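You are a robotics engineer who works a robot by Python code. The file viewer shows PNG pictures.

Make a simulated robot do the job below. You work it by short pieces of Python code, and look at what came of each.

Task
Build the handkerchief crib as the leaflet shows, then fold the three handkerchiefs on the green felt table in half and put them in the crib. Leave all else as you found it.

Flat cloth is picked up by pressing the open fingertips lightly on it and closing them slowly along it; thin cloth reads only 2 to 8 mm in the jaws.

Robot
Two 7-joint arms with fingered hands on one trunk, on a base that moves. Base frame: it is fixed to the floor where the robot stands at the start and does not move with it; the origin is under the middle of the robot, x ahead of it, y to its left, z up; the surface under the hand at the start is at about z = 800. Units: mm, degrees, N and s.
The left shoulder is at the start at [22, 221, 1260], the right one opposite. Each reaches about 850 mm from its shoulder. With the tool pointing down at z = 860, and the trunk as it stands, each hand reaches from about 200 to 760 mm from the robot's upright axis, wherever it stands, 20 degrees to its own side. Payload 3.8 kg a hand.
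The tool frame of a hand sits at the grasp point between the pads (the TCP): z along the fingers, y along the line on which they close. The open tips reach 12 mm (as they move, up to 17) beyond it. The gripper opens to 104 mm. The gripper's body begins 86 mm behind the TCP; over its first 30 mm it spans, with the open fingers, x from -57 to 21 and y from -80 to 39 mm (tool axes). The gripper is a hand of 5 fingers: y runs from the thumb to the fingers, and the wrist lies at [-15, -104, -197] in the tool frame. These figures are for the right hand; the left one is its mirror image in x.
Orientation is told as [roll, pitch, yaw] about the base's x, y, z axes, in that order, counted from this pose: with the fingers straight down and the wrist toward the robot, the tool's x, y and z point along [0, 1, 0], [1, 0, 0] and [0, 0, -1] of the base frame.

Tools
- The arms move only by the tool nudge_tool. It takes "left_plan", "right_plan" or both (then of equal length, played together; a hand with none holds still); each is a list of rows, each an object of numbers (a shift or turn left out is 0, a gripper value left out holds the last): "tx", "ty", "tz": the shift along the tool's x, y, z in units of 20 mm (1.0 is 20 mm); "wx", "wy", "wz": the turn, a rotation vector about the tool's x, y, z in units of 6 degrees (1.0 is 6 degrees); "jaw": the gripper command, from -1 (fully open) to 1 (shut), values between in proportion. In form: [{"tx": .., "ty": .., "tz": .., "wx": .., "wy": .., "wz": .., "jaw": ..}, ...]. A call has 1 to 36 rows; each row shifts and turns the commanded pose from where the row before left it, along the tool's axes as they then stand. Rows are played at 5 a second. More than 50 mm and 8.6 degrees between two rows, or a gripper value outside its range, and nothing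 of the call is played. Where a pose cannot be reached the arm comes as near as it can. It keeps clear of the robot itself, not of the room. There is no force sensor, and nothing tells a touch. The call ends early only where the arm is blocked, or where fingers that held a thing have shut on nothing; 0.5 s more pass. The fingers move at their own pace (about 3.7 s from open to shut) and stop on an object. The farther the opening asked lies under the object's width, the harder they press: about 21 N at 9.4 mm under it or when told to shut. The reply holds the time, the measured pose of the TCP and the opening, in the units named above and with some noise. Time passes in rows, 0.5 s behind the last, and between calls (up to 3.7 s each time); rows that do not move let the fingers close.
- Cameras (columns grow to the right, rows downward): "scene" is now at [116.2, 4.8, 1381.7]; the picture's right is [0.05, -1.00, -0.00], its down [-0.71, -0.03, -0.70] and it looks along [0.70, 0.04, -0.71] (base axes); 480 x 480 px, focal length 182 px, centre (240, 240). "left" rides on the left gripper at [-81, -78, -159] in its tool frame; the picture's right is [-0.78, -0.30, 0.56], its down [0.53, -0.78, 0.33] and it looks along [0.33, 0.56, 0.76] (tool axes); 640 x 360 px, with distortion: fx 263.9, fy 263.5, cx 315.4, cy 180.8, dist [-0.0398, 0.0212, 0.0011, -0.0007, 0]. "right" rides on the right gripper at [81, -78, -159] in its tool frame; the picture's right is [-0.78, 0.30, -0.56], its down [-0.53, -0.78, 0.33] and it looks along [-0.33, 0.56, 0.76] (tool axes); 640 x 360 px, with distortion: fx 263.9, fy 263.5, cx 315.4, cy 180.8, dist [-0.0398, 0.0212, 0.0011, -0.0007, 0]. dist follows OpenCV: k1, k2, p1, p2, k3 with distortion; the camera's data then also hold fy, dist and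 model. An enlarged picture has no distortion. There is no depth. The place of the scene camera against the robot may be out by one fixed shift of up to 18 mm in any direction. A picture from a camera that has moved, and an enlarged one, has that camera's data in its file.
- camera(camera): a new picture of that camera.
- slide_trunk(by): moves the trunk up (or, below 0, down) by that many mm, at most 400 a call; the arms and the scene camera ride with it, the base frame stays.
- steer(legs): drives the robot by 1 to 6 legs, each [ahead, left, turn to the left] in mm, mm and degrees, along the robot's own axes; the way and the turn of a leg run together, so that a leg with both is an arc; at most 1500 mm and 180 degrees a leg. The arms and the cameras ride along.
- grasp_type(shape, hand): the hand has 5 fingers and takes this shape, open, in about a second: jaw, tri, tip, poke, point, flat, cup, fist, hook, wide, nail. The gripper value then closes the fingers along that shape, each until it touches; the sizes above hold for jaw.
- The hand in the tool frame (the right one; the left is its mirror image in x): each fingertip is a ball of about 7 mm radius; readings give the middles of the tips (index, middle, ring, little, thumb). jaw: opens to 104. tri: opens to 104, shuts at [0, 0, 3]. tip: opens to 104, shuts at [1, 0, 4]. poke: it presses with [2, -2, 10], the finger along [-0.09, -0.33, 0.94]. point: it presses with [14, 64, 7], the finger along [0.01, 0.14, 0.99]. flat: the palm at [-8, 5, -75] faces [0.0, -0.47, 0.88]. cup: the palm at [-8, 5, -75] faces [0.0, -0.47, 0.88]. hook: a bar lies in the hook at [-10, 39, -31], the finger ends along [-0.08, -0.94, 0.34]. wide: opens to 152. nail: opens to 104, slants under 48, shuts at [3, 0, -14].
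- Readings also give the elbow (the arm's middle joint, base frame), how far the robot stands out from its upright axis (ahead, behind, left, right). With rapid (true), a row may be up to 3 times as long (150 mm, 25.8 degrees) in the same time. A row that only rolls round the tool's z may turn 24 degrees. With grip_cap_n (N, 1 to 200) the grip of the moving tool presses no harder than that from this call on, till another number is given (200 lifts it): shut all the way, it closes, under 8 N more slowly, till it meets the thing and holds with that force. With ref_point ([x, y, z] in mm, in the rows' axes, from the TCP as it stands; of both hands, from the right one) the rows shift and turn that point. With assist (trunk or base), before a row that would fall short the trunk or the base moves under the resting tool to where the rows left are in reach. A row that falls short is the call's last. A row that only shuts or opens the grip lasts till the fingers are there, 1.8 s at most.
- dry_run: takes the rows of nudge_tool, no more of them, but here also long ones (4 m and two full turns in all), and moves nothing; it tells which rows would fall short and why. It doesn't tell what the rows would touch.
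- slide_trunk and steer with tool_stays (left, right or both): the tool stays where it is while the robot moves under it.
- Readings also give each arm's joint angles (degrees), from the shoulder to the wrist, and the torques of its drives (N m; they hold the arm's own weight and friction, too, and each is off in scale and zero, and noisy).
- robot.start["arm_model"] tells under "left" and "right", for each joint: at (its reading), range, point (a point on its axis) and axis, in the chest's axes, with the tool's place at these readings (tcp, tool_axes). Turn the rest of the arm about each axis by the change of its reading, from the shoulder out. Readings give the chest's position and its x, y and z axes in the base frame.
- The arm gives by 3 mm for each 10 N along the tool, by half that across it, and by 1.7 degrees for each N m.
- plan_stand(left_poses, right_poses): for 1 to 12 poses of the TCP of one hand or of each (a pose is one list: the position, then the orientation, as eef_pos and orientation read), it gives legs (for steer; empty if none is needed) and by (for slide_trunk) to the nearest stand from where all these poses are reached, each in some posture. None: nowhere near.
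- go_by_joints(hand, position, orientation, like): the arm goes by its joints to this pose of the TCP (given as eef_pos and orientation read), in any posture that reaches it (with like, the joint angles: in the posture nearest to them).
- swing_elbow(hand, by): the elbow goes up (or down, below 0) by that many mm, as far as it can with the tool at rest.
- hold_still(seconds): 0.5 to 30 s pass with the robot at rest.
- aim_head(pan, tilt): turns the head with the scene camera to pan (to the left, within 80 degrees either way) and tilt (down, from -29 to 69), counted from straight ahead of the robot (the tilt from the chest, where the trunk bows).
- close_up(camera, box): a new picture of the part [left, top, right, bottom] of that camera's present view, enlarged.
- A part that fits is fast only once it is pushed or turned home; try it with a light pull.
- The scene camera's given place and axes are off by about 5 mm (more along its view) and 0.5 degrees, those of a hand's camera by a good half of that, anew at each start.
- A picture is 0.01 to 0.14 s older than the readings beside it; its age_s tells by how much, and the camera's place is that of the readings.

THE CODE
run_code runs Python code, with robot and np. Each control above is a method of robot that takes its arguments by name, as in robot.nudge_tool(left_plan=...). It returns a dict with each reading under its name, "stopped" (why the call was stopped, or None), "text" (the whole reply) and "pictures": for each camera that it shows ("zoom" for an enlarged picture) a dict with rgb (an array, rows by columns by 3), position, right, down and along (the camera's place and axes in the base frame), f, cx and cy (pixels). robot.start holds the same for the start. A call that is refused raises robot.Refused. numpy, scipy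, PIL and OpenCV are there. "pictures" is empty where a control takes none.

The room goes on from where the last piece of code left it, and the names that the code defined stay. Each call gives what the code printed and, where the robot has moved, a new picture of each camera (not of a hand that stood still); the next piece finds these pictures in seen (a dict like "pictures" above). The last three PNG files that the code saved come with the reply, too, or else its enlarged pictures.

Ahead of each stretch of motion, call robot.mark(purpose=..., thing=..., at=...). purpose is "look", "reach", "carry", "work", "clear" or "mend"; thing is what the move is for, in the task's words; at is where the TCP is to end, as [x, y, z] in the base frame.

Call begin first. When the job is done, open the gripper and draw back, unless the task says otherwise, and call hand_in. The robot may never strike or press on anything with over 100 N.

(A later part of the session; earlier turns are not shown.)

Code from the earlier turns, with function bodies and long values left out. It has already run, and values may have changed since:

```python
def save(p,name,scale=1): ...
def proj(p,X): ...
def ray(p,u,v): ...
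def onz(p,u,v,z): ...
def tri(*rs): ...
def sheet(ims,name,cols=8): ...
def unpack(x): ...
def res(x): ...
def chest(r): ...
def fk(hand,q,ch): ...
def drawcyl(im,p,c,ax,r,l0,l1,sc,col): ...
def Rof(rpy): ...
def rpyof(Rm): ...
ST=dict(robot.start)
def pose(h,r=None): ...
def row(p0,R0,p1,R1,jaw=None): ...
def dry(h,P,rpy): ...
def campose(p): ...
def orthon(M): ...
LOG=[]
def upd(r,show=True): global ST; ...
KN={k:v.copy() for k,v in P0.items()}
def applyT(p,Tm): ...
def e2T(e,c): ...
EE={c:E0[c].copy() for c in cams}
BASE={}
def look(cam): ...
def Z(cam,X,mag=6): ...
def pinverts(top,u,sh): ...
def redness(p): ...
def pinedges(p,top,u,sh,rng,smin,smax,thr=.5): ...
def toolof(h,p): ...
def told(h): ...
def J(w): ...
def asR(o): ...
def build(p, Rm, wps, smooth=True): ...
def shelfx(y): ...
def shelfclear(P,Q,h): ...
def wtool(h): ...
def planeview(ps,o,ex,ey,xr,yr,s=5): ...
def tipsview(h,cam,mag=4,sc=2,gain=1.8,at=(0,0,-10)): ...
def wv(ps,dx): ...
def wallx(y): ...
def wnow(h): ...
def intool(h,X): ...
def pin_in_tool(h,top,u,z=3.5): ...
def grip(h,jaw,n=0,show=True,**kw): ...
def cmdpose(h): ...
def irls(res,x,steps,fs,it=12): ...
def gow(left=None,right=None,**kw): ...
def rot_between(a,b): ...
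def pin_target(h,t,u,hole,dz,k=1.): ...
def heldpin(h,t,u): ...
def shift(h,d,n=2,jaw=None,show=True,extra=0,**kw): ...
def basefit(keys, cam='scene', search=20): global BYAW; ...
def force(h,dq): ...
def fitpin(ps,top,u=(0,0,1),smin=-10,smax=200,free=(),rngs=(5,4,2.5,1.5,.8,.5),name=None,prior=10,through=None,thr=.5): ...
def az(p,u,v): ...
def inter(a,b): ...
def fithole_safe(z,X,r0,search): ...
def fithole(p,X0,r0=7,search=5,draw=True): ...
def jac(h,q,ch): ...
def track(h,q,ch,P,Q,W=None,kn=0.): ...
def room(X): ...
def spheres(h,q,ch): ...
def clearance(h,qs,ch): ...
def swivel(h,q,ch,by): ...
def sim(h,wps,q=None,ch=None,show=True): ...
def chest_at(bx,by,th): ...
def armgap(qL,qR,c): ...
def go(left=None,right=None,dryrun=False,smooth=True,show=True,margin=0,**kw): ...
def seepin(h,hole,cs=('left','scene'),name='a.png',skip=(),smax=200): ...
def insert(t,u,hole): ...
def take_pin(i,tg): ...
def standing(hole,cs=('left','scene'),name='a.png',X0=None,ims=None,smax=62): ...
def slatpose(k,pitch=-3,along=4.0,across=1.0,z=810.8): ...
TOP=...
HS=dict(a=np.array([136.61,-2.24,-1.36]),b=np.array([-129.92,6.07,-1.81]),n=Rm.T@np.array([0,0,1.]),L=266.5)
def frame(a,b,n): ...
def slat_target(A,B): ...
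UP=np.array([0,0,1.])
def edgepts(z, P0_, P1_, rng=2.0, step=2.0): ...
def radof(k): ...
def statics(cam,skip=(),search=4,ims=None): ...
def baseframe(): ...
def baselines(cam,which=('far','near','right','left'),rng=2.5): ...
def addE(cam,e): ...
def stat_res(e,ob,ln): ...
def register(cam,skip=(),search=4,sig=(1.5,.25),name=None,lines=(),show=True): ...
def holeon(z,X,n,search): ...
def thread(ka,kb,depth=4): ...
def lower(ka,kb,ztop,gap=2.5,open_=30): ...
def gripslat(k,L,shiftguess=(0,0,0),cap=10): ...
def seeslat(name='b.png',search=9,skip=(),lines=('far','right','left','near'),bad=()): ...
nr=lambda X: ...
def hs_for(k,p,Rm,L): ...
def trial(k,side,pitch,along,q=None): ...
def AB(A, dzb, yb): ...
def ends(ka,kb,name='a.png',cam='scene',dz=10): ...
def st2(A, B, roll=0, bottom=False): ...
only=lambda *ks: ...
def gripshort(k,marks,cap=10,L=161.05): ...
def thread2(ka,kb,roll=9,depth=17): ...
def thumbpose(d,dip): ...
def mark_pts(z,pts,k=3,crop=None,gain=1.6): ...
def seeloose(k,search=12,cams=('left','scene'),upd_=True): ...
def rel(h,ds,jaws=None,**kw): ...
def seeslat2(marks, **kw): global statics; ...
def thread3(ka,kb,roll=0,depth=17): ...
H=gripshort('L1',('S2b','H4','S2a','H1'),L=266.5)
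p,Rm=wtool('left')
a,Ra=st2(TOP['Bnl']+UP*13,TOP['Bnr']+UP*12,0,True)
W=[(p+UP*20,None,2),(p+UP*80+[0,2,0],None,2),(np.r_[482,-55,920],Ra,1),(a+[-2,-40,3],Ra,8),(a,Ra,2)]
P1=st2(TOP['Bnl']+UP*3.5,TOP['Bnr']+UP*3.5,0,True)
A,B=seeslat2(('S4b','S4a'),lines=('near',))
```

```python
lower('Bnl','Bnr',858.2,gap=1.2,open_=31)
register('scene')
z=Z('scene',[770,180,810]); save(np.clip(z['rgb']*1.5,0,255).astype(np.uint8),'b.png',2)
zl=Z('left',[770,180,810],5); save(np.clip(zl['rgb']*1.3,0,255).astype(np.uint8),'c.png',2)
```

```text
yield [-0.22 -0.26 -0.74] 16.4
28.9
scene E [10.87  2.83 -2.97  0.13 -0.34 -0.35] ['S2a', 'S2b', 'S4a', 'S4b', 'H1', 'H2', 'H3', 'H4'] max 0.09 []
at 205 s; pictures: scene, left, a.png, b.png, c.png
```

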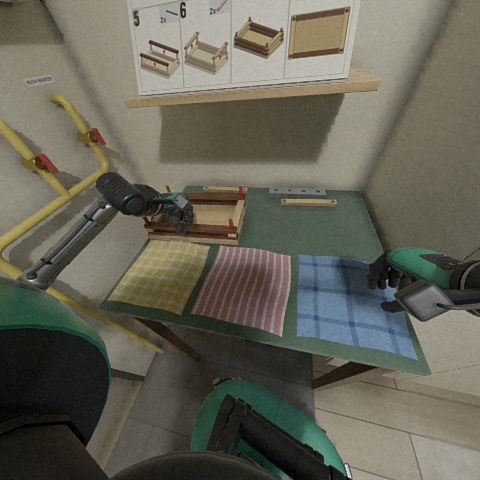

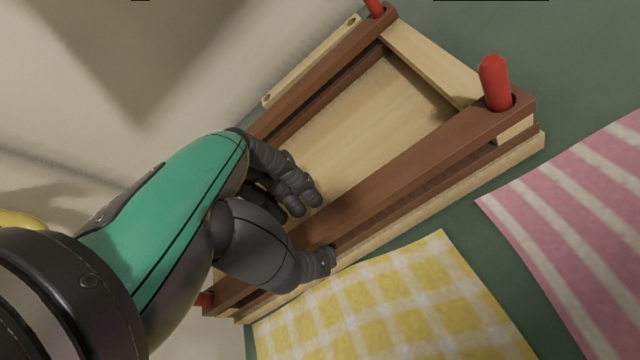

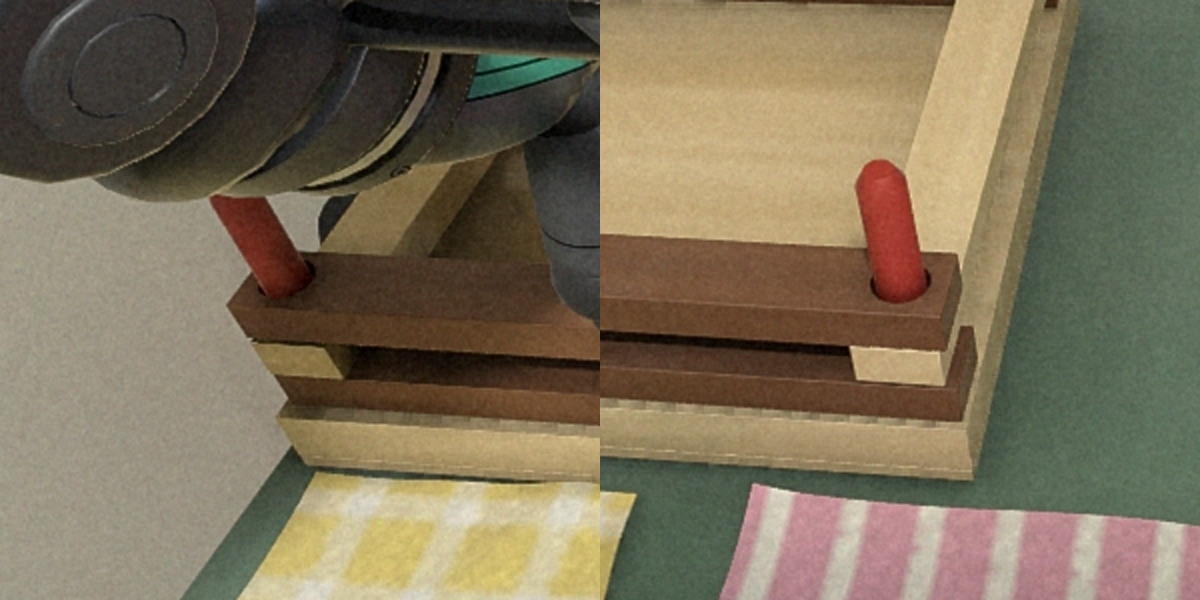

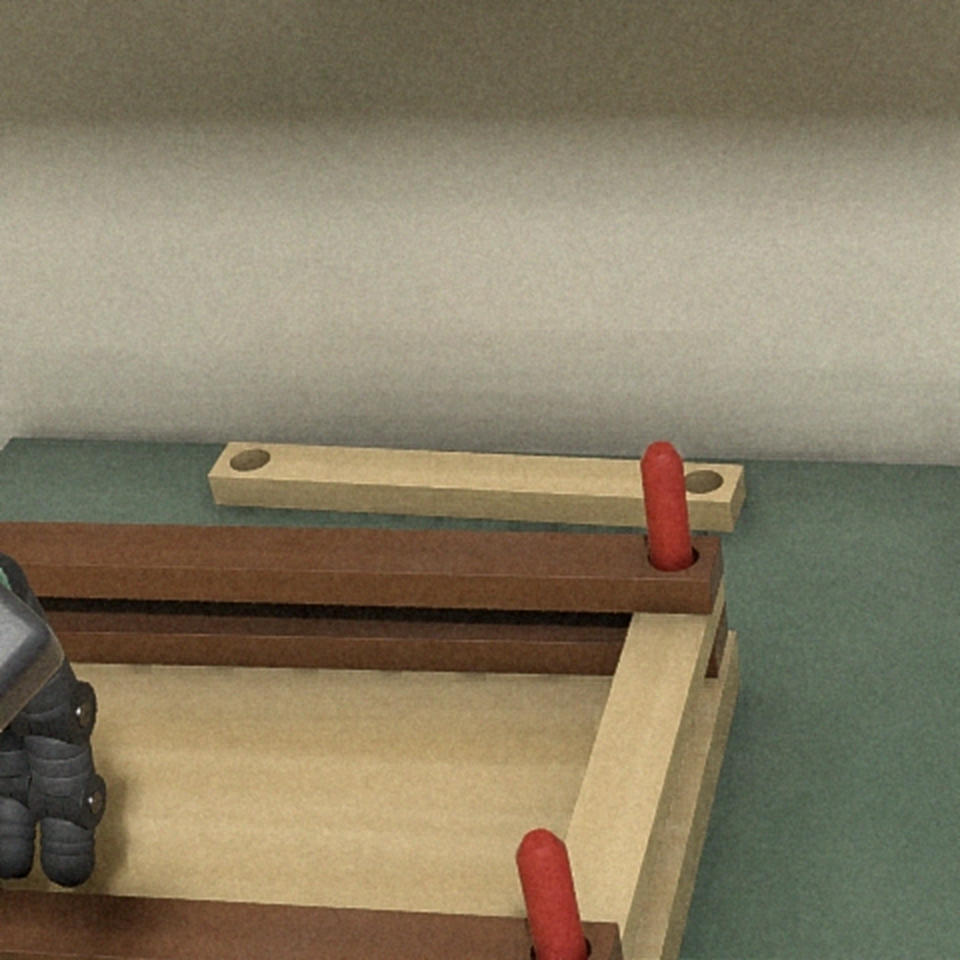

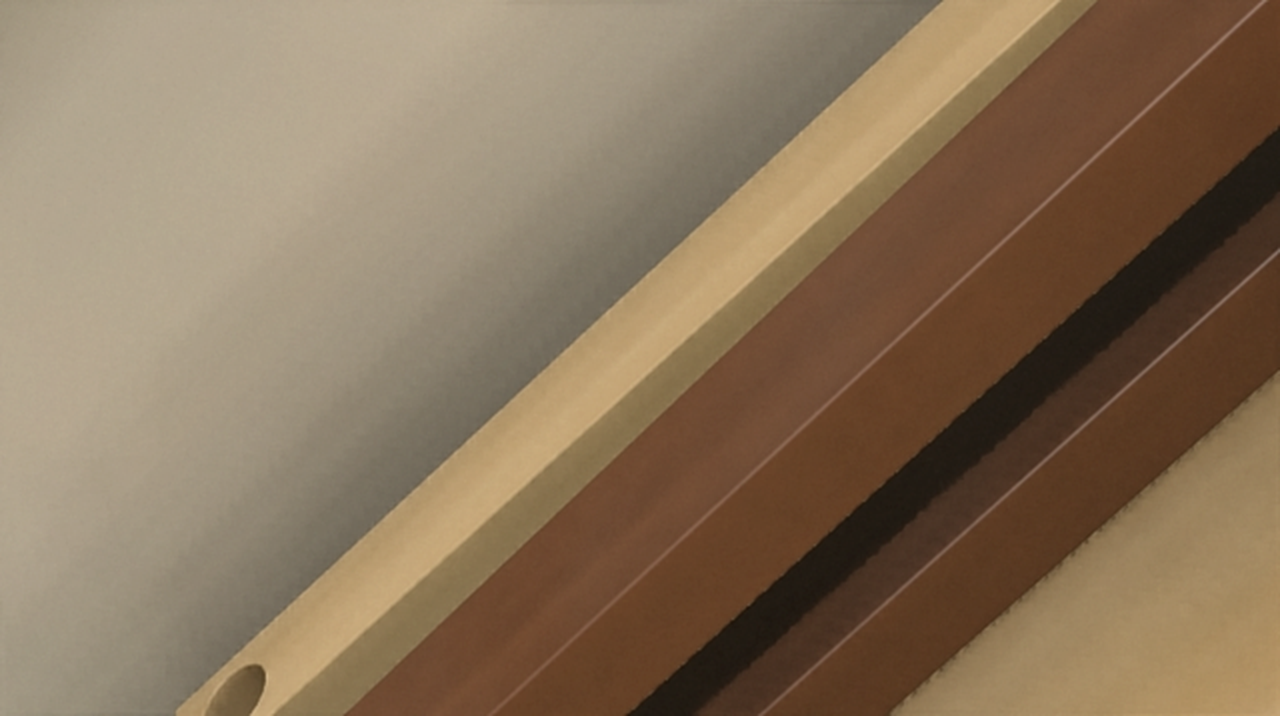

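```python
pS,RS=slatpose('S4',-8,2.5,0,818); eyS=RS[:,1].copy(); eyS[2]=0; eyS/=np.linalg.norm(eyS)
cS=(KN['S4a']+KN['S4b'])/2
pT=cS-RS@[2.5,25.5,7.4]; print(pT,rpyof(RS))
robot.mark(purpose='reach',thing='short slat by the wall',at=list(pT))
p0,R0=wnow('left')
W=[(p0+UP*28,None,2),(np.r_[600,210,890],RS,4),(np.r_[722,pT[1]+2,882],RS,5),(pT+UP*12,RS,3)]
r=gow(left=W)
EE['left']=np.array([-1.5,0,2.5,0,-.3,.4])
register('left',search=5,skip=only('S4b','H1','H2','S2a'),name='b.png')
pw,Rw=wtool('left'); print(pw,rpyof(Rw),pw-pT)
save(np.clip(Z('left',pw+Rw@[0,25,0],3)['rgb']*1.5,0,255).astype(np.uint8),'a.png',2)
```

```text
[742.9  182.65 817.88] [ 0.   -8.   -5.87]
left rows 15 {'shelf': (33, 'wrist', 10)}
t 208.1 stopped None
left [742.0, 185.6, 828.3] [-0.2, -7.9, -5.6] w 29.2 q [53.8, 43.7, -23.6, 71.2, 35.3, -59.9, 19.6] elb [306.0, 319.9, 955.9]
right [304.8, -204.3, 885.2] [-0.2, -0.2, 5.1] w 23.4 q [45.2, 42.0, -39.6, 140.1, 39.6, -94.3, 39.6] elb [8.9, -440.9, 920.8]
left E [-1.09  0.39  2.35  0.03 -0.32  0.46] ['S4b', 'H1'] max 0.0 []
[740.85 187.17 831.38] [-0.18 -8.24 -5.16] [-2.05  4.52 13.5 ]
at 208 s; pictures: scene, left, b.png, a.png
```

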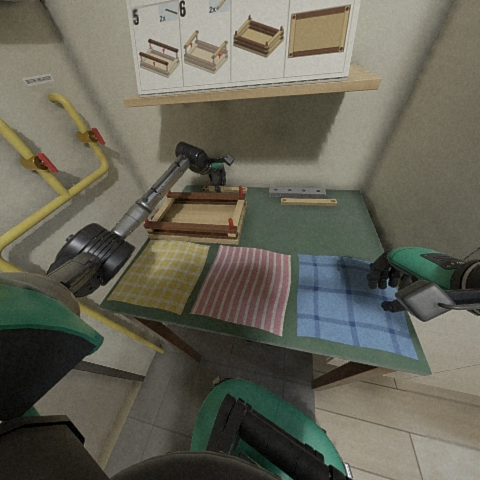

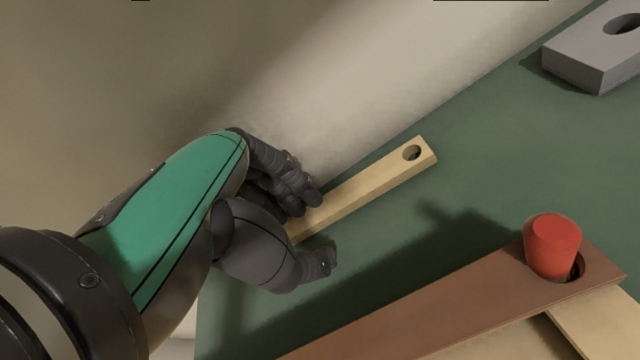

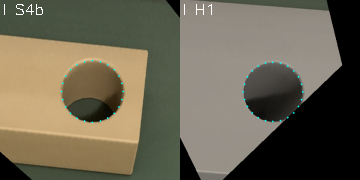

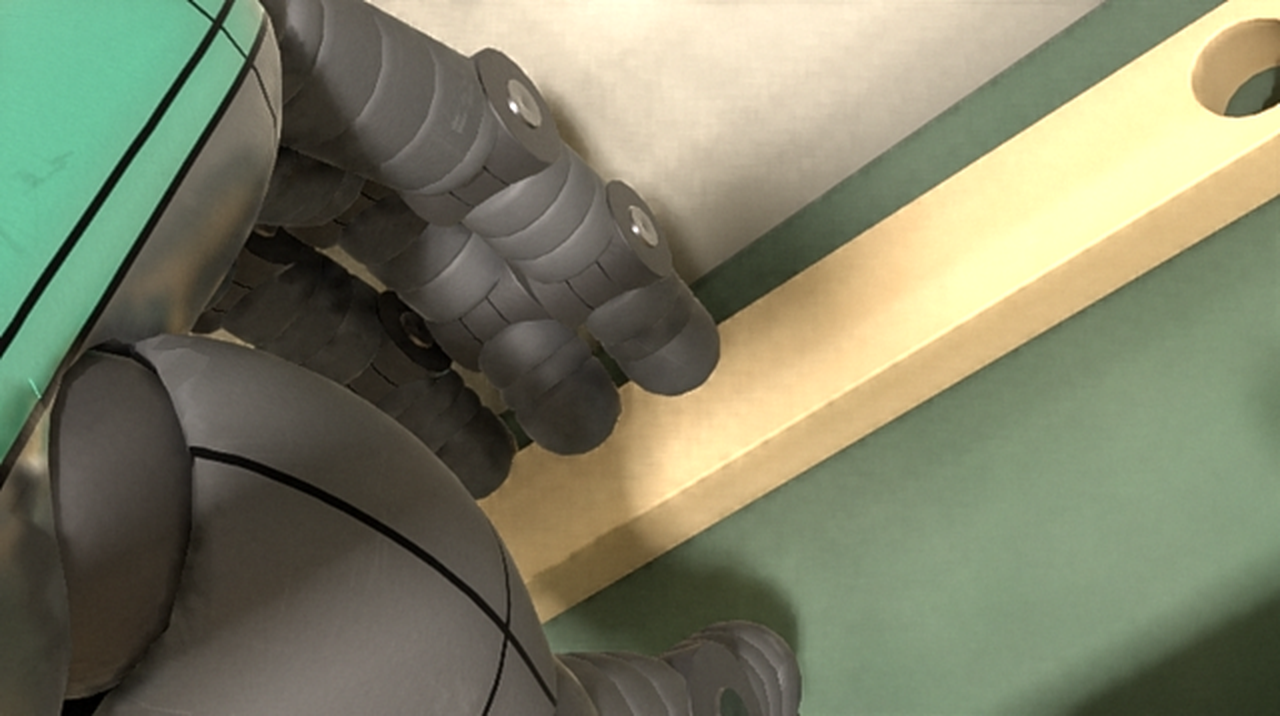

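```python
robot.mark(purpose='work',thing='short slat, slid away from the wall',at=list(pT-eyS*24))
r=gow(left=[(pT-UP*1.6,RS,2),(pT-UP*1.6-eyS*1,RS,1),(pT-UP*1.6-eyS*24,RS,4)],smooth=False)
print('yield',told('left')[0]-cmdpose('left')[0],ST['left_fingertips'])
a4,b4=KN.pop('S4a'),KN.pop('S4b')
register('left',search=5,skip=only('H1','H2','S2a'))
pw,Rw=wtool('left'); print(pw,rpyof(Rw),pw-pT)
save(BASE['left']['rgb'],'a.png',2)
```

```text
left rows 7 {'table': (48, 'hand', 1)}
t 209.9 stopped None
left [720.2, 184.3, 813.5] [0.2, -7.9, -6.1] w 30.8 q [48.0, 45.9, -22.6, 77.7, 34.6, -59.8, 22.7] elb [289.9, 334.8, 946.2]
right [304.7, -204.4, 885.3] [-0.2, -0.2, 5.1] w 23.4 q [45.2, 42.0, -39.6, 140.1, 39.6, -94.4, 39.6] elb [8.9, -440.9, 920.8]
yield [-0.45  0.51 -0.57] [[-5.7, 22.3, 4.5], [11.3, 22.8, 4.8], [27.1, 22.4, 0.6], [42.0, 24.5, -13.5], [0.8, -24.0, 3.0]]
left E [-1.09  0.39  2.35  0.03 -0.32  0.46] [] max None []
[719.25 185.73 816.63] [ 0.3  -8.17 -5.69] [-23.65   3.08  -1.26]
at 210 s; pictures: scene, left, a.png
```

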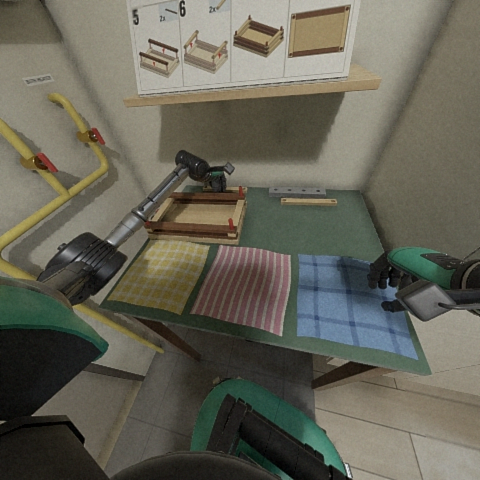

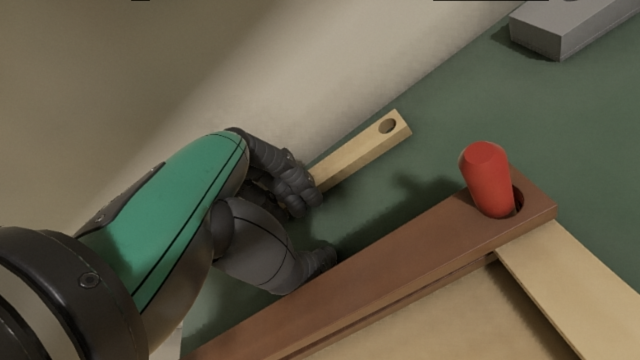

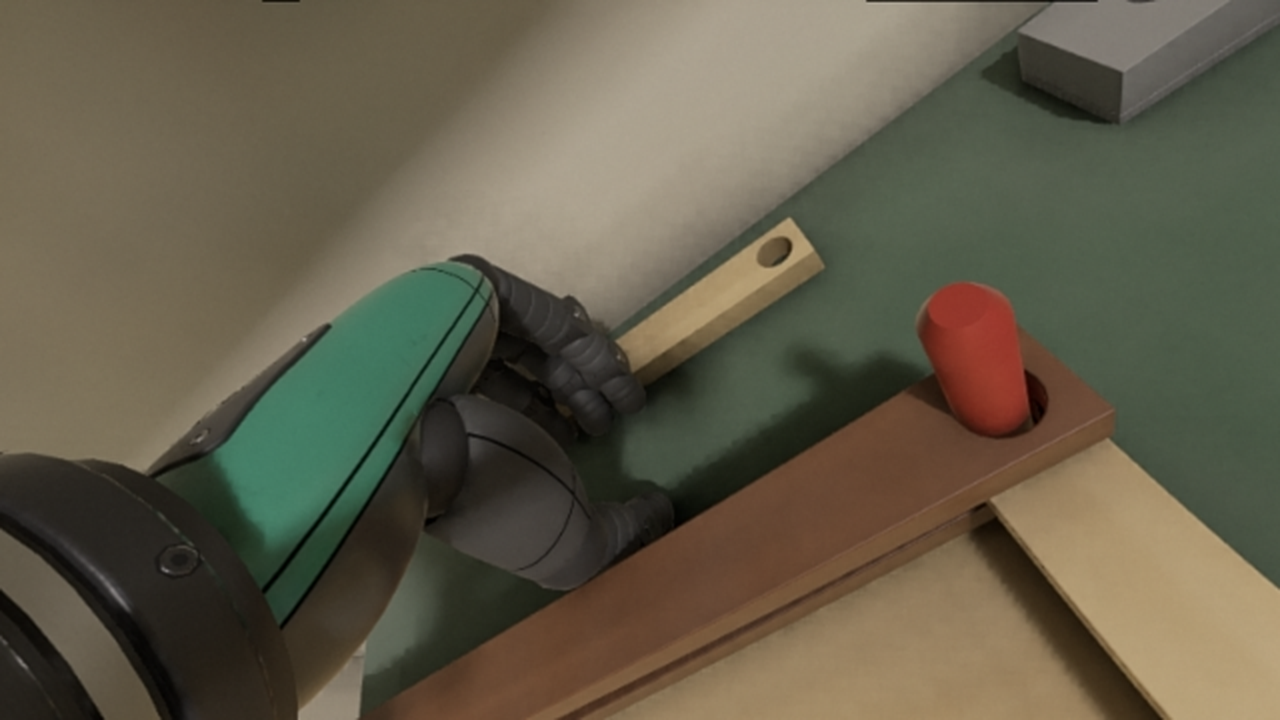

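```python
KN['S4a'],KN['S4b']=a4,b4
register('scene',skip=('S4a','S4b'))
o=seeloose('S4',search=6)
ims=[]
for k in('Bfl','Bfr','Bnl','Bnr'):
    t,u=standing(k,cs=('scene',),name=None,X0=TOP[k],ims=ims,smax=28); print(k,t,t-TOP[k])
save(np.clip(Z('scene',[730,180,830])['rgb']*1.5,0,255).astype(np.uint8),'a.png',2)
s=look('scene')
zz=Z('scene',[760,-190,1150],4); save(np.clip(zz['rgb']*1.2,0,255).astype(np.uint8),'c.png',2)
```

```text
scene E [11.1   2.54 -2.74  0.15 -0.31 -0.33] ['S2a', 'S2b', 'H1', 'H2', 'H3', 'H4'] max 0.05 []
left S4a [783.22 268.57 814.1 ] [5.69 6.06 0.  ] 8.26
left S4b [761.15 102.3  814.1 ] [ 0.08 -0.08  0.  ] 7.17
scene S4a [777.82 262.57 814.1 ] [0.29 0.05 0.  ] 7.06
scene S4b [761.19 102.3  814.1 ] [ 0.11 -0.07  0.  ] 7.07
pin top [665.5 359.7 892.2] bot [664.56 361.43 807.42] lean [ 0.64 -1.17] {} n [0] med 0.0
Bfl [665.5 359.7 892.2] [0. 0. 0.]
pin top [653.01  95.75 892.2 ] bot [654.87  95.11 807.42] lean [-1.26  0.43] {} n [71] med 0.036
Bfr [653.01  95.75 892.2 ] [-1.29  0.15  0.  ]
pin top [504.78 367.02 892.2 ] bot [503.77 367.35 807.41] lean [ 0.69 -0.22] {} n [7] med 0.019
Bnl [504.78 367.02 892.2 ] [-0.32  0.42 -0.  ]
pin top [494.12 102.78 892.2 ] bot [493.5  101.22 807.42] lean [0.42 1.05] {} n [72] med 0.043
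Bnr [494.12 102.78 892.2 ] [ 0.62 -0.02  0.  ]
at 210 s; pictures: b.png, a.png, c.png
```

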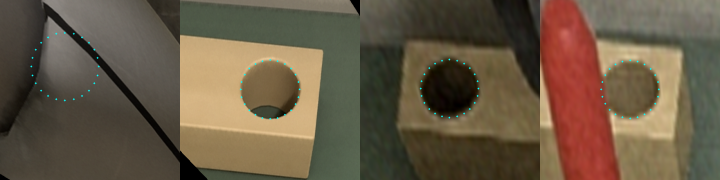

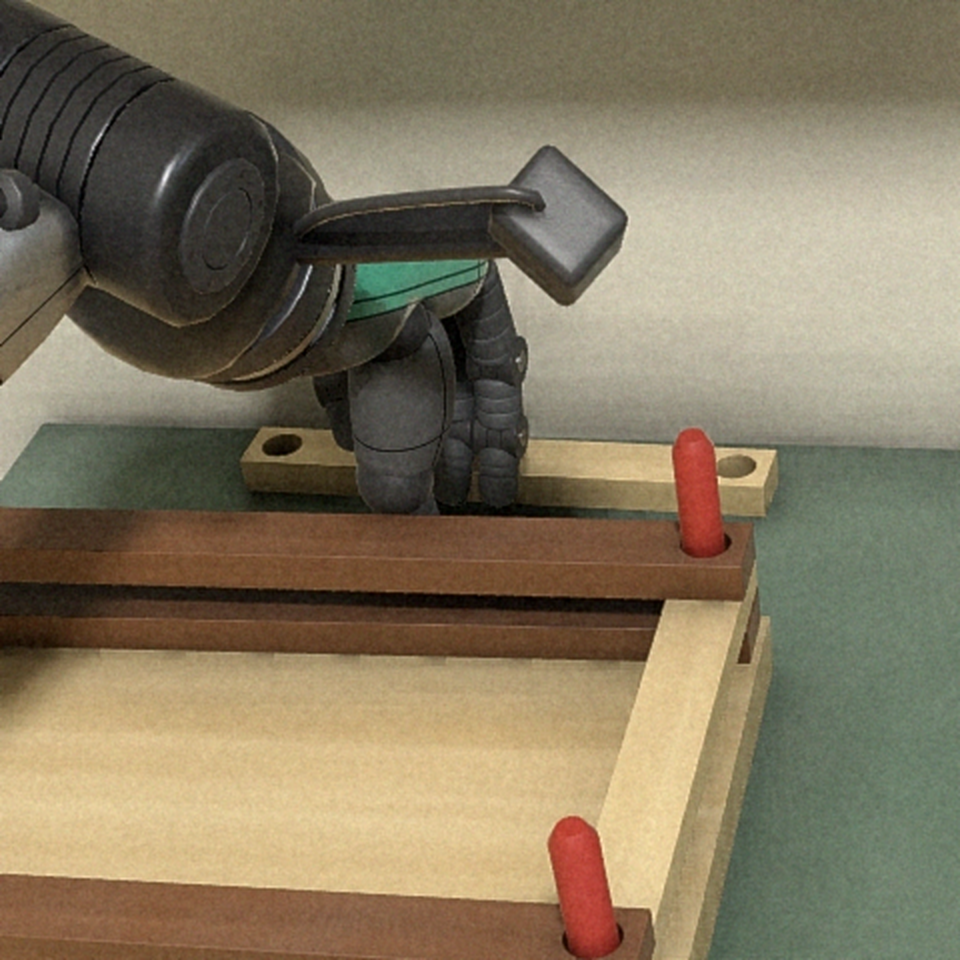

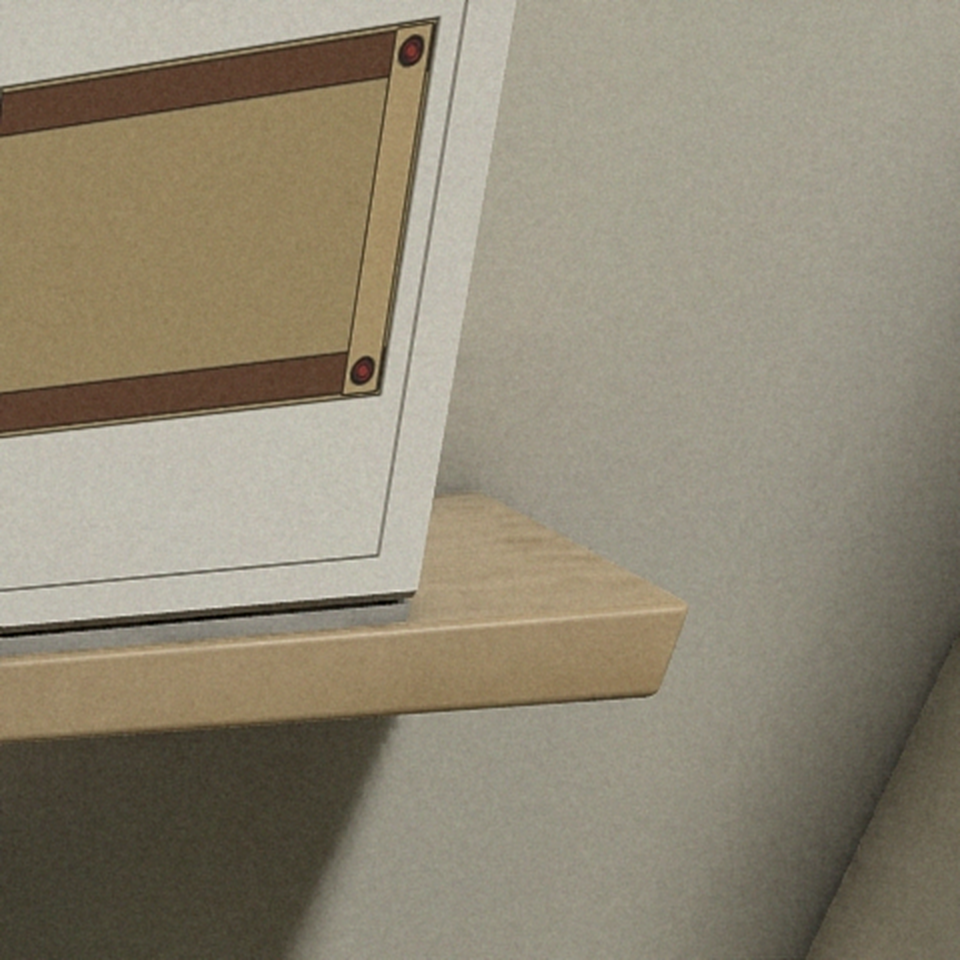

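```python
for l in LOG[-3:]: print(l['time'],l['left_fingertips'],l['left_eef_pos'],l['left_joint torques'] if 'left_joint torques' in l else [k for k in l if 'left' in k])
# shelf corners
def rr_(z,u,v): return np.array(z['position']),ray(z,u,v)
for zt in(1150,1155,1160): print(zt,onz(zz,686/2,606/2,zt),onz(zz,484/2,494/2,zt))
print(onz(zz,656/2,694/2,1130))
pw,Rw=wtool('left'); T=pw+Rw@[-5.7,25,1]
zs=Z('scene',T); zl=Z('left',T,5)
pts=[(pw+Rw@np.array(t),(255,0,0)) for t in ST['left_fingertips']]
save(mark_pts(zs,pts,8,(T,360),2.2),'a.png',1); save(mark_pts(zl,pts,2,(T,330),2.2),'b.png',1)
print(proj(zs,T)*8,proj(zl,T)*2)
```

```text
204.5 [[-5.7, 22.3, 4.5], [11.3, 22.8, 4.8], [27.1, 22.4, 0.6], [42.2, 24.8, -11.7], [1.5, -23.0, 2.9]] [496.3, 241.4, 856.3] [5.49, 8.6, 5.26, 3.7, -0.56, 0.94, -0.15]
208.1 [[-5.7, 22.3, 4.5], [11.3, 22.8, 4.8], [27.1, 22.4, 0.6], [42.0, 24.5, -13.5], [0.8, -24.0, 3.0]] [742.0, 185.6, 828.3] [15.26, 6.26, 4.84, 5.59, -0.41, 1.09, -0.04]
209.9 [[-5.7, 22.3, 4.5], [11.3, 22.8, 4.8], [27.1, 22.4, 0.6], [42.0, 24.5, -13.5], [0.8, -24.0, 3.0]] [720.2, 184.3, 813.5] [14.5, 6.76, 5.03, 4.39, -0.23, 0.9, -0.13]
1150 [ 539.89 -168.15 1150.  ] [ 729.97 -182.96 1150.  ]
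1155 [ 506.91 -154.53 1155.  ] [ 681.53 -168.14 1155.  ]
1160 [ 473.93 -140.91 1160.  ] [ 633.08 -153.31 1160.  ]
[ 574.85 -182.97 1130.  ]
[1921.12 1919.67] [639.71 357.22]
at 210 s; pictures: a.png, b.png
```

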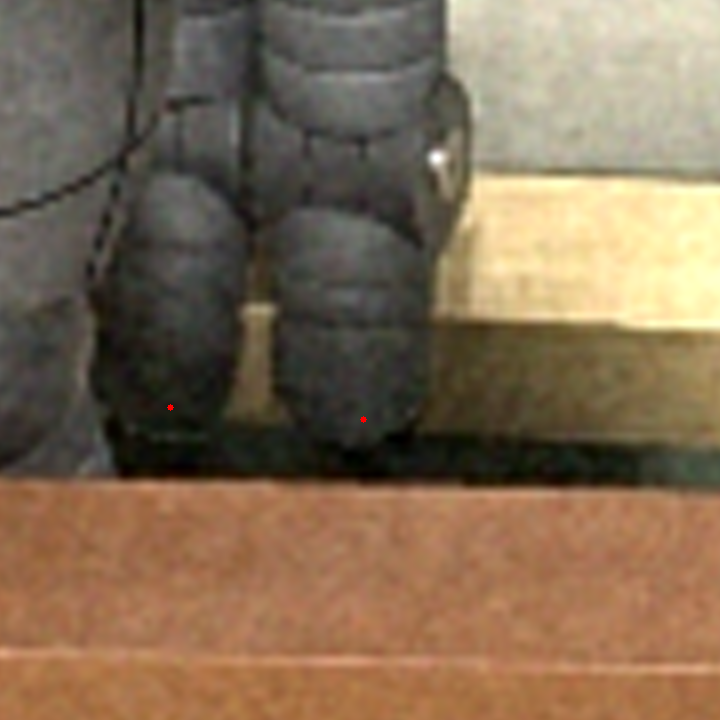

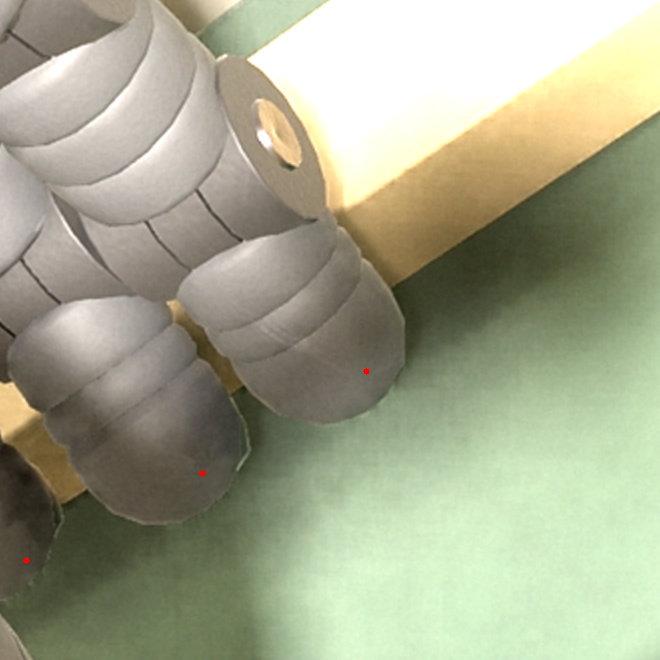

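```python
def pix(z,X,k,h,u,v):
    c=(proj(z,X)*k).astype(int); return ((c[0]-h+u+.5)/k-.5,(c[1]-h+v+.5)/k-.5)
for nm,a_,b_ in(('index',(352,370),(325,343)),('middle',(166,362),(166,443))):
    X,res=tri(ray(zs,*pix(zs,T,8,360,*a_)),ray(zl,*pix(zl,T,2,330,*b_))); print(nm,X,res,Rw.T@(X-pw),'r',80/2*np.linalg.norm(X-zl['position'])/zl['f'],78/8*np.linalg.norm(X-zs['position'])/zs['f'])
print(pw)
```

```text
index [743.12 178.61 818.83] [0.02 0.02] [-4.72 24.52  1.26] r 6.282820523255867 6.662137867987208
middle [745.74 195.14 818.17] [0.16 0.16] [11.98 25.39  2.14] r 6.523530637288813 6.721215912683634
[719.25 185.73 816.63]
at 210 s; pictures: none, as the robot has not moved
```

```python
IDX=np.array([-4.7,24.5,1.3])
RH=Rof([3,-8,-4]); print((RH@IDX),(RH@np.array([12,25.4,2.1])))
pH=np.r_[KN['S4a'][:2]+[-0.8,0],817.5]-RH@IDX; print(pH)
robot.mark(purpose='mend',thing='short slat by the wall',at=list(pH))
p0,R0=wnow('left')
r=gow(left=[(p0+[4,5,13],None,1),(pH+[-4,-6,12],RH,3),(pH+UP*7,RH,1)])
register('left',search=5,skip=only('S4b'))
pw,Rw=wtool('left'); print(pw,rpyof(Rw),pw+Rw@IDX-KN['S4a'])
zl=Z('left',KN['S4a'],5); save(mark_pts(zl,[(KN['S4a'],(255,0,0)),(pw+Rw@IDX,(0,255,0))],2,None,2.0),'a.png',1)
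```

```text
[24.09 -6.32  1.88] [26.14 10.3   2.08]
[752.64 268.84 815.62]
left rows 6 {'table': (55, 'hand', 0)}
t 211.4 stopped None
left [754.7, 267.0, 820.0] [2.8, -7.4, -4.7] w 31.2 q [54.1, 47.3, -21.2, 63.3, 39.4, -56.2, 10.1] elb [302.9, 336.2, 967.0]
right [304.8, -204.3, 885.2] [-0.3, -0.2, 5.1] w 23.4 q [45.2, 42.0, -39.6, 140.1, 39.6, -94.3, 39.6] elb [8.9, -440.9, 920.8]
left E [-1.14  0.1   2.48  0.   -0.32  0.44] ['S4b'] max 0.0 []
[753.36 268.14 822.96] [ 2.89 -7.7  -4.23] [-0.09 -0.8  10.62]
at 211 s; pictures: scene, left, a.png
```

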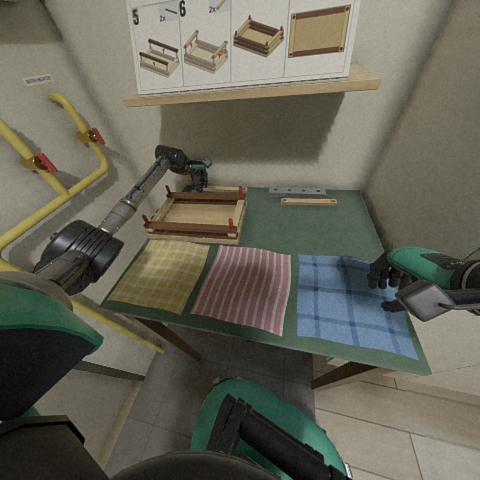

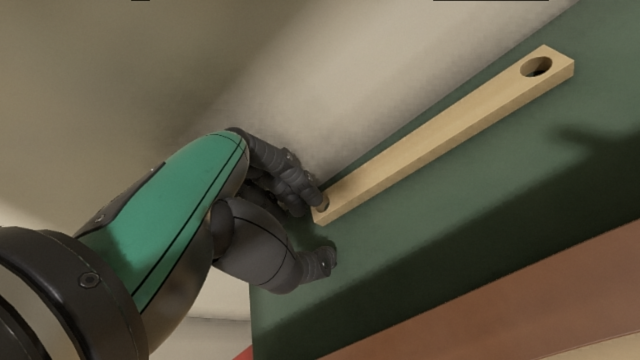

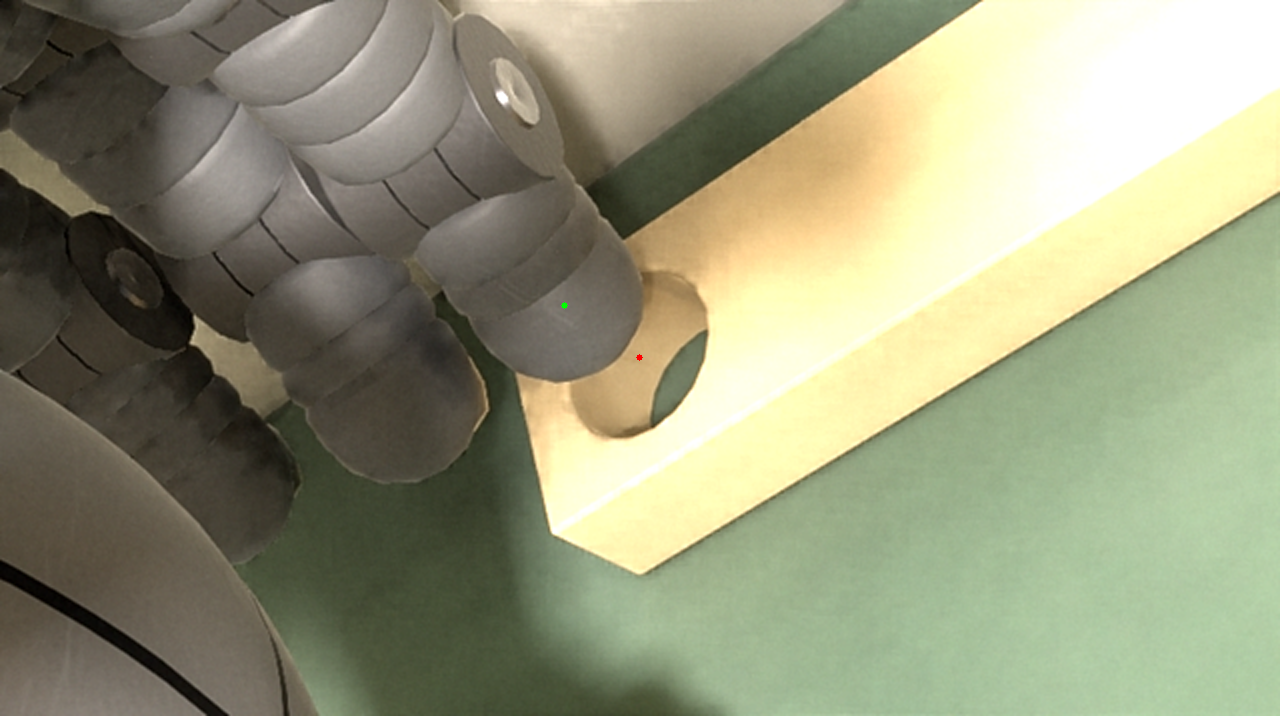

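```python
RE=Rof([3,-5,5]); pE=np.array([739,305,817.3])-RE@np.array([-4.7,15.5,1.3]); print(pE)
robot.mark(purpose='work',thing='short slat, drawn away from the wall',at=list(pE))
pH2=pH-UP*.3
mid=(pH2+pE)/2; RM=Rof([3,-6.5,.5])
r=gow(left=[(pH2,RH,2),(pH2+(pE-pH2)*.15,Rof([3,-7.6,-2.8]),1),(pE,RE,5,J(12))],smooth=False)
print('yield',told('left')[0]-cmdpose('left')[0],ST['left_fingertips'])
register('scene',skip=('S4a','S4b')); look('left')
pw,Rw=wtool('left'); print(pw,rpyof(Rw))
save(BASE['left']['rgb'],'a.png',2)
```

```text
[723.08 308.25 817.49]
left rows 8 {'table': (50, 'hand', 3)}
t 213.5 stopped None
left [723.7, 307.5, 813.9] [3.1, -5.1, 4.6] w 13.7 q [47.0, 53.5, -19.6, 71.1, 36.9, -60.6, 22.8] elb [281.0, 367.0, 968.0]
right [304.7, -204.4, 885.2] [-0.2, -0.2, 5.1] w 23.4 q [45.2, 42.0, -39.6, 140.1, 39.6, -94.3, 39.6] elb [8.9, -440.9, 920.8]
yield [-0.16  0.45  0.01] [[-6.1, 9.4, 2.7], [11.8, 12.2, 3.4], [27.1, 12.1, 0.3], [43.3, 14.3, -12.9], [-0.3, -8.2, 0.4]]
scene E [10.99  2.59 -2.7   0.12 -0.31 -0.33] ['S2a', 'S2b', 'H1', 'H2', 'H3', 'H4'] max 0.04 []
[722.25 308.16 816.9 ] [ 3.1  -5.41  5.04]
at 214 s; pictures: scene, left, a.png
```

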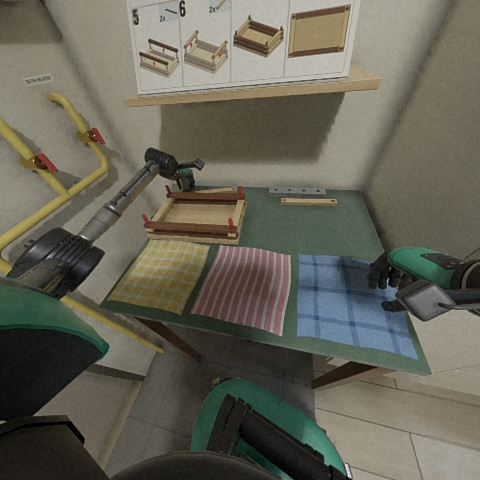

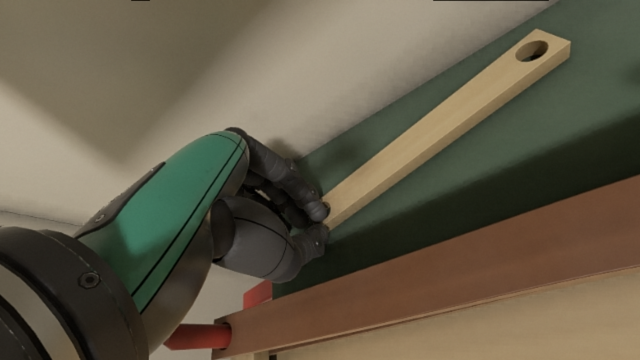

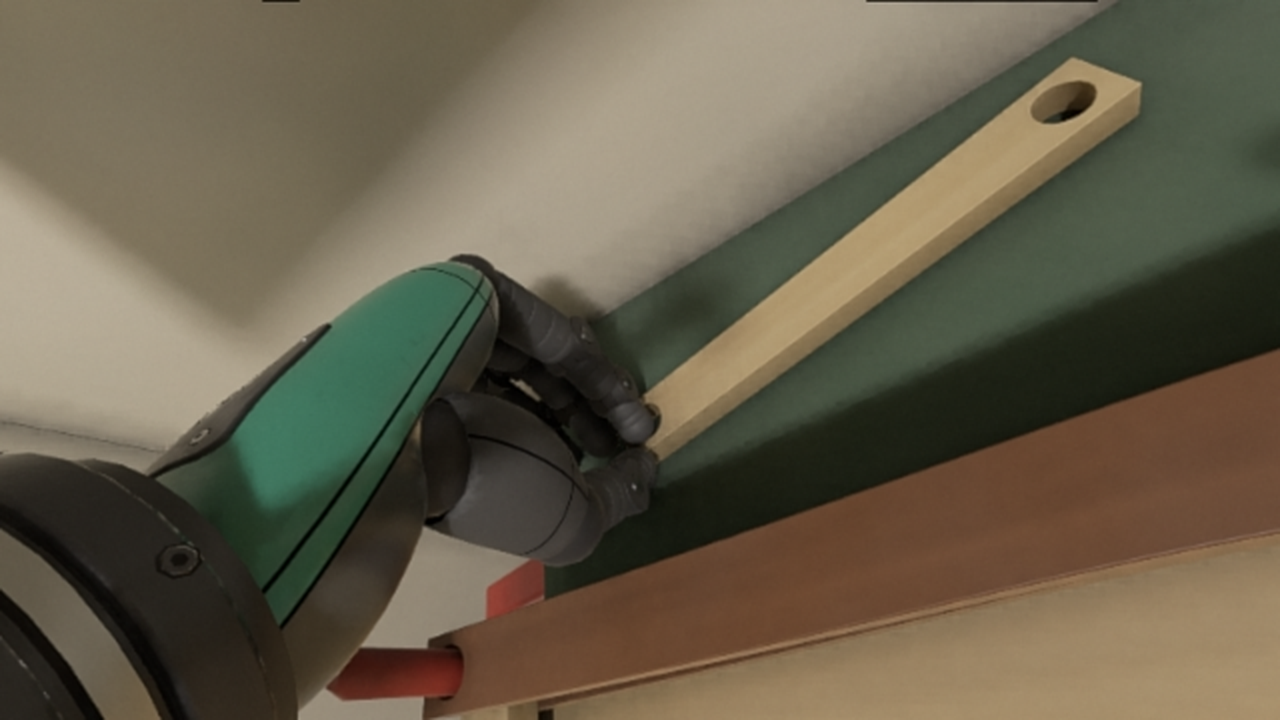

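```python
L_=look('left'); g=onz(L_,531,51,814.1); print(g)
Xb,rr,im=fithole(Z('left',g),g,7.17,search=6); print(Xb,rr)
Xs,rr2,im2=fithole(Z('scene',Xb),Xb,7.17,search=6); print(Xs,rr2); sheet([im,im2],'b.png')
Ai=pw+Rw@np.array([-5,11.8,0]); Ai[2]=814.1; d=(Ai-Xs)/np.linalg.norm(Ai-Xs); print(Ai,np.linalg.norm(Ai-Xs))
KN['S4b']=Xs; KN['S4a']=Xs+d*161.05
p,Rm=slatpose('S4',-3.5,4,3.0,812.5); print(p,rpyof(Rm),'wall gap',790+.076*p[1]-p[0]-54)
```

```text
[761.85 144.43 814.1 ]
[761.69 144.46 814.1 ] 7.140565942598118
[762.52 143.94 814.1 ] 7.119083845464454
[734.41 304.22 814.1 ] 162.72253137713088
[746.17 218.77 812.5 ] [ 0.   -3.5   9.95] wall gap 6.453772731237677
at 214 s; pictures: b.png
```

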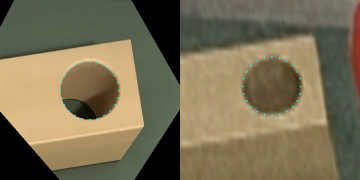

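```python
robot.mark(purpose='reach',thing='short slat',at=list(p))
p0,R0=wnow('left')
r=gow(left=[(p0+[0,0,9],None,1),(p0+[6,-10,17],None,1,J(29)),(p+UP*18+[-2,0,0],Rm,4)])
print(ST['left_fingertips'])
register('scene',skip=('S4a','S4b'),show=False)
o=seeloose('S4',search=6,cams=('scene',))
if abs(o['scene','b'][1]-7.1)<.2: KN['S4b']=o['scene','b'][0]
register('left',search=5,skip=only('S4b','H1'))
pw,Rw=wtool('left'); print(pw,rpyof(Rw),pw-p)
save(BASE['left']['rgb'],'a.png',2)
```

```text
left rows 7 {'table': (55, 'hand', 0)}
t 215.5 stopped None
left [745.4, 217.8, 827.8] [0.0, -3.1, 9.6] w 28.9 q [58.5, 41.7, -24.8, 65.7, 27.1, -68.3, 31.8] elb [318.0, 307.1, 965.1]
right [304.8, -204.1, 885.3] [-0.3, -0.2, 5.1] w 23.4 q [45.2, 42.0, -39.6, 140.1, 39.6, -94.4, 39.6] elb [8.9, -440.9, 920.8]
[[-6.0, 21.7, 3.5], [11.5, 20.4, 4.0], [27.4, 22.3, -0.5], [42.5, 24.4, -12.3], [-0.3, -21.8, 2.9]]
scene S4a [739.19 303.83 814.1 ] [4.49 1.26 0.  ] 7.03
scene S4b [762.15 144.61 814.1 ] [-0.37  0.67  0.  ] 7.11
left E [-1.12  0.09  2.49  0.   -0.33  0.44] ['S4b'] max 0.0 []
[744.33 218.7  830.67] [-0.04 -3.39 10.07] [-1.84 -0.07 18.17]
at 215 s; pictures: scene, left, b.png, a.png
```

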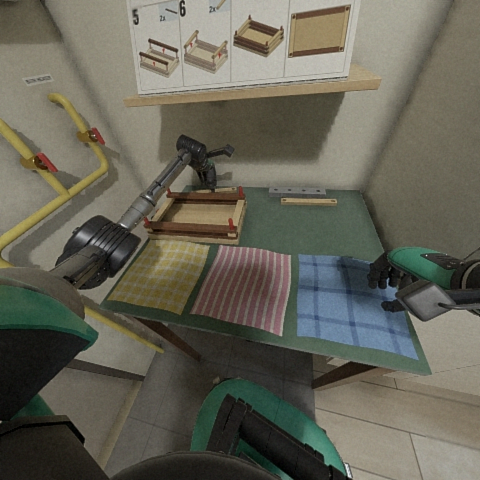

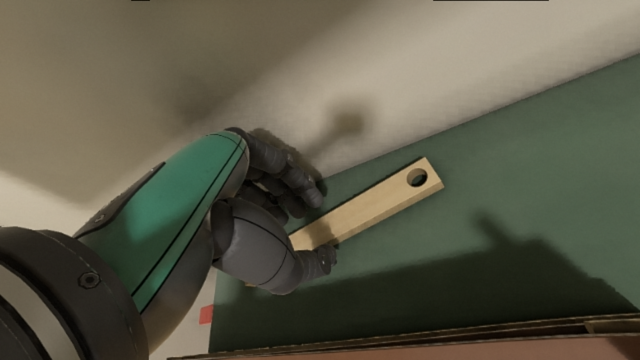

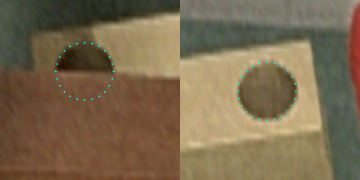

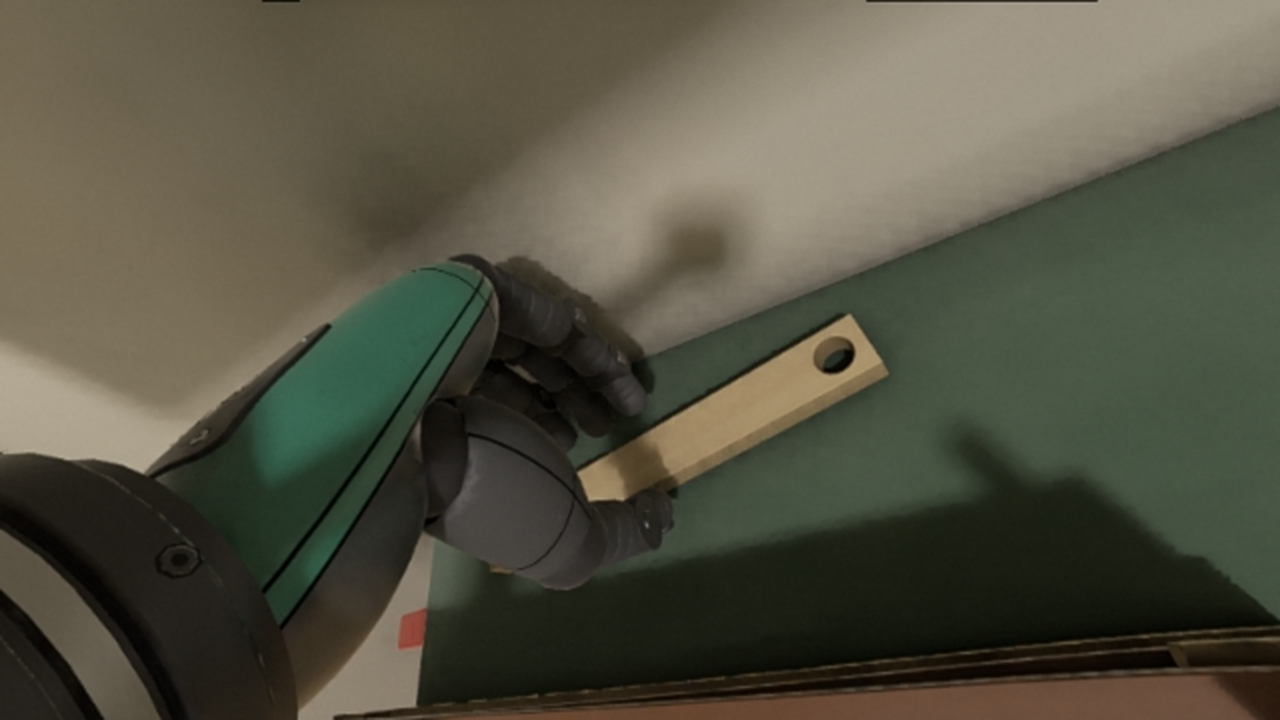

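```python
KN['S4a']=o['scene','a'][0]
p,Rm=slatpose('S4',-3.5,5,4.0,812.4); print(p,rpyof(Rm))
r=gow(left=[(p,Rm,2)])
print('yield',told('left')[0]-cmdpose('left')[0])
H=gripshort('S4',())
```

```text
[747.25 218.67 812.4 ] [ 0.   -3.5   8.21]
left rows 3 {'table': (42, 'hand', 2)}
t 216.3 stopped None
left [748.3, 217.9, 809.7] [0.0, -3.0, 7.7] w 28.9 q [57.8, 41.0, -24.9, 63.3, 28.0, -64.9, 29.4] elb [317.0, 304.0, 960.8]
right [304.8, -204.3, 885.2] [-0.2, -0.2, 5.1] w 23.4 q [45.2, 42.0, -39.6, 140.1, 39.6, -94.4, 39.6] elb [8.9, -440.9, 920.8]
yield [-0.43  0.05  0.24]
18.7 [[-6.3, 16.1, 4.2], [10.8, 15.7, 4.6], [26.5, 15.4, 0.0], [43.9, 13.1, -11.9], [-1.1, -15.6, 3.0]]
yield [ 0.09  0.24 -0.28]
scene E [10.97  2.27 -2.9   0.14 -0.33 -0.31] ['S2a', 'S2b', 'H1', 'H2', 'H3', 'H4'] max 0.02 []
[747.24 218.91 812.16] [ 0.   -3.4   8.17]
scene a [748.38 311.85 814.1 ] [9.19 8.02 0.  ] 6.57 [91.83 14.43 -1.08]
scene b [765.64 145.21 814.1 ] [3.49 0.6  0.  ] 7.08 [-75.56   7.84  -1.49]
left a [732.7  302.76 814.1 ] [-6.49 -1.07  0.  ] 7.09 [85.07 -2.35 -2.08]
left b [765.53 145.14 814.1 ] [3.38 0.53 0.  ] 7.15 [-75.62   7.71  -1.5 ]
at 218 s; pictures: scene, left, b.png, a.png
```

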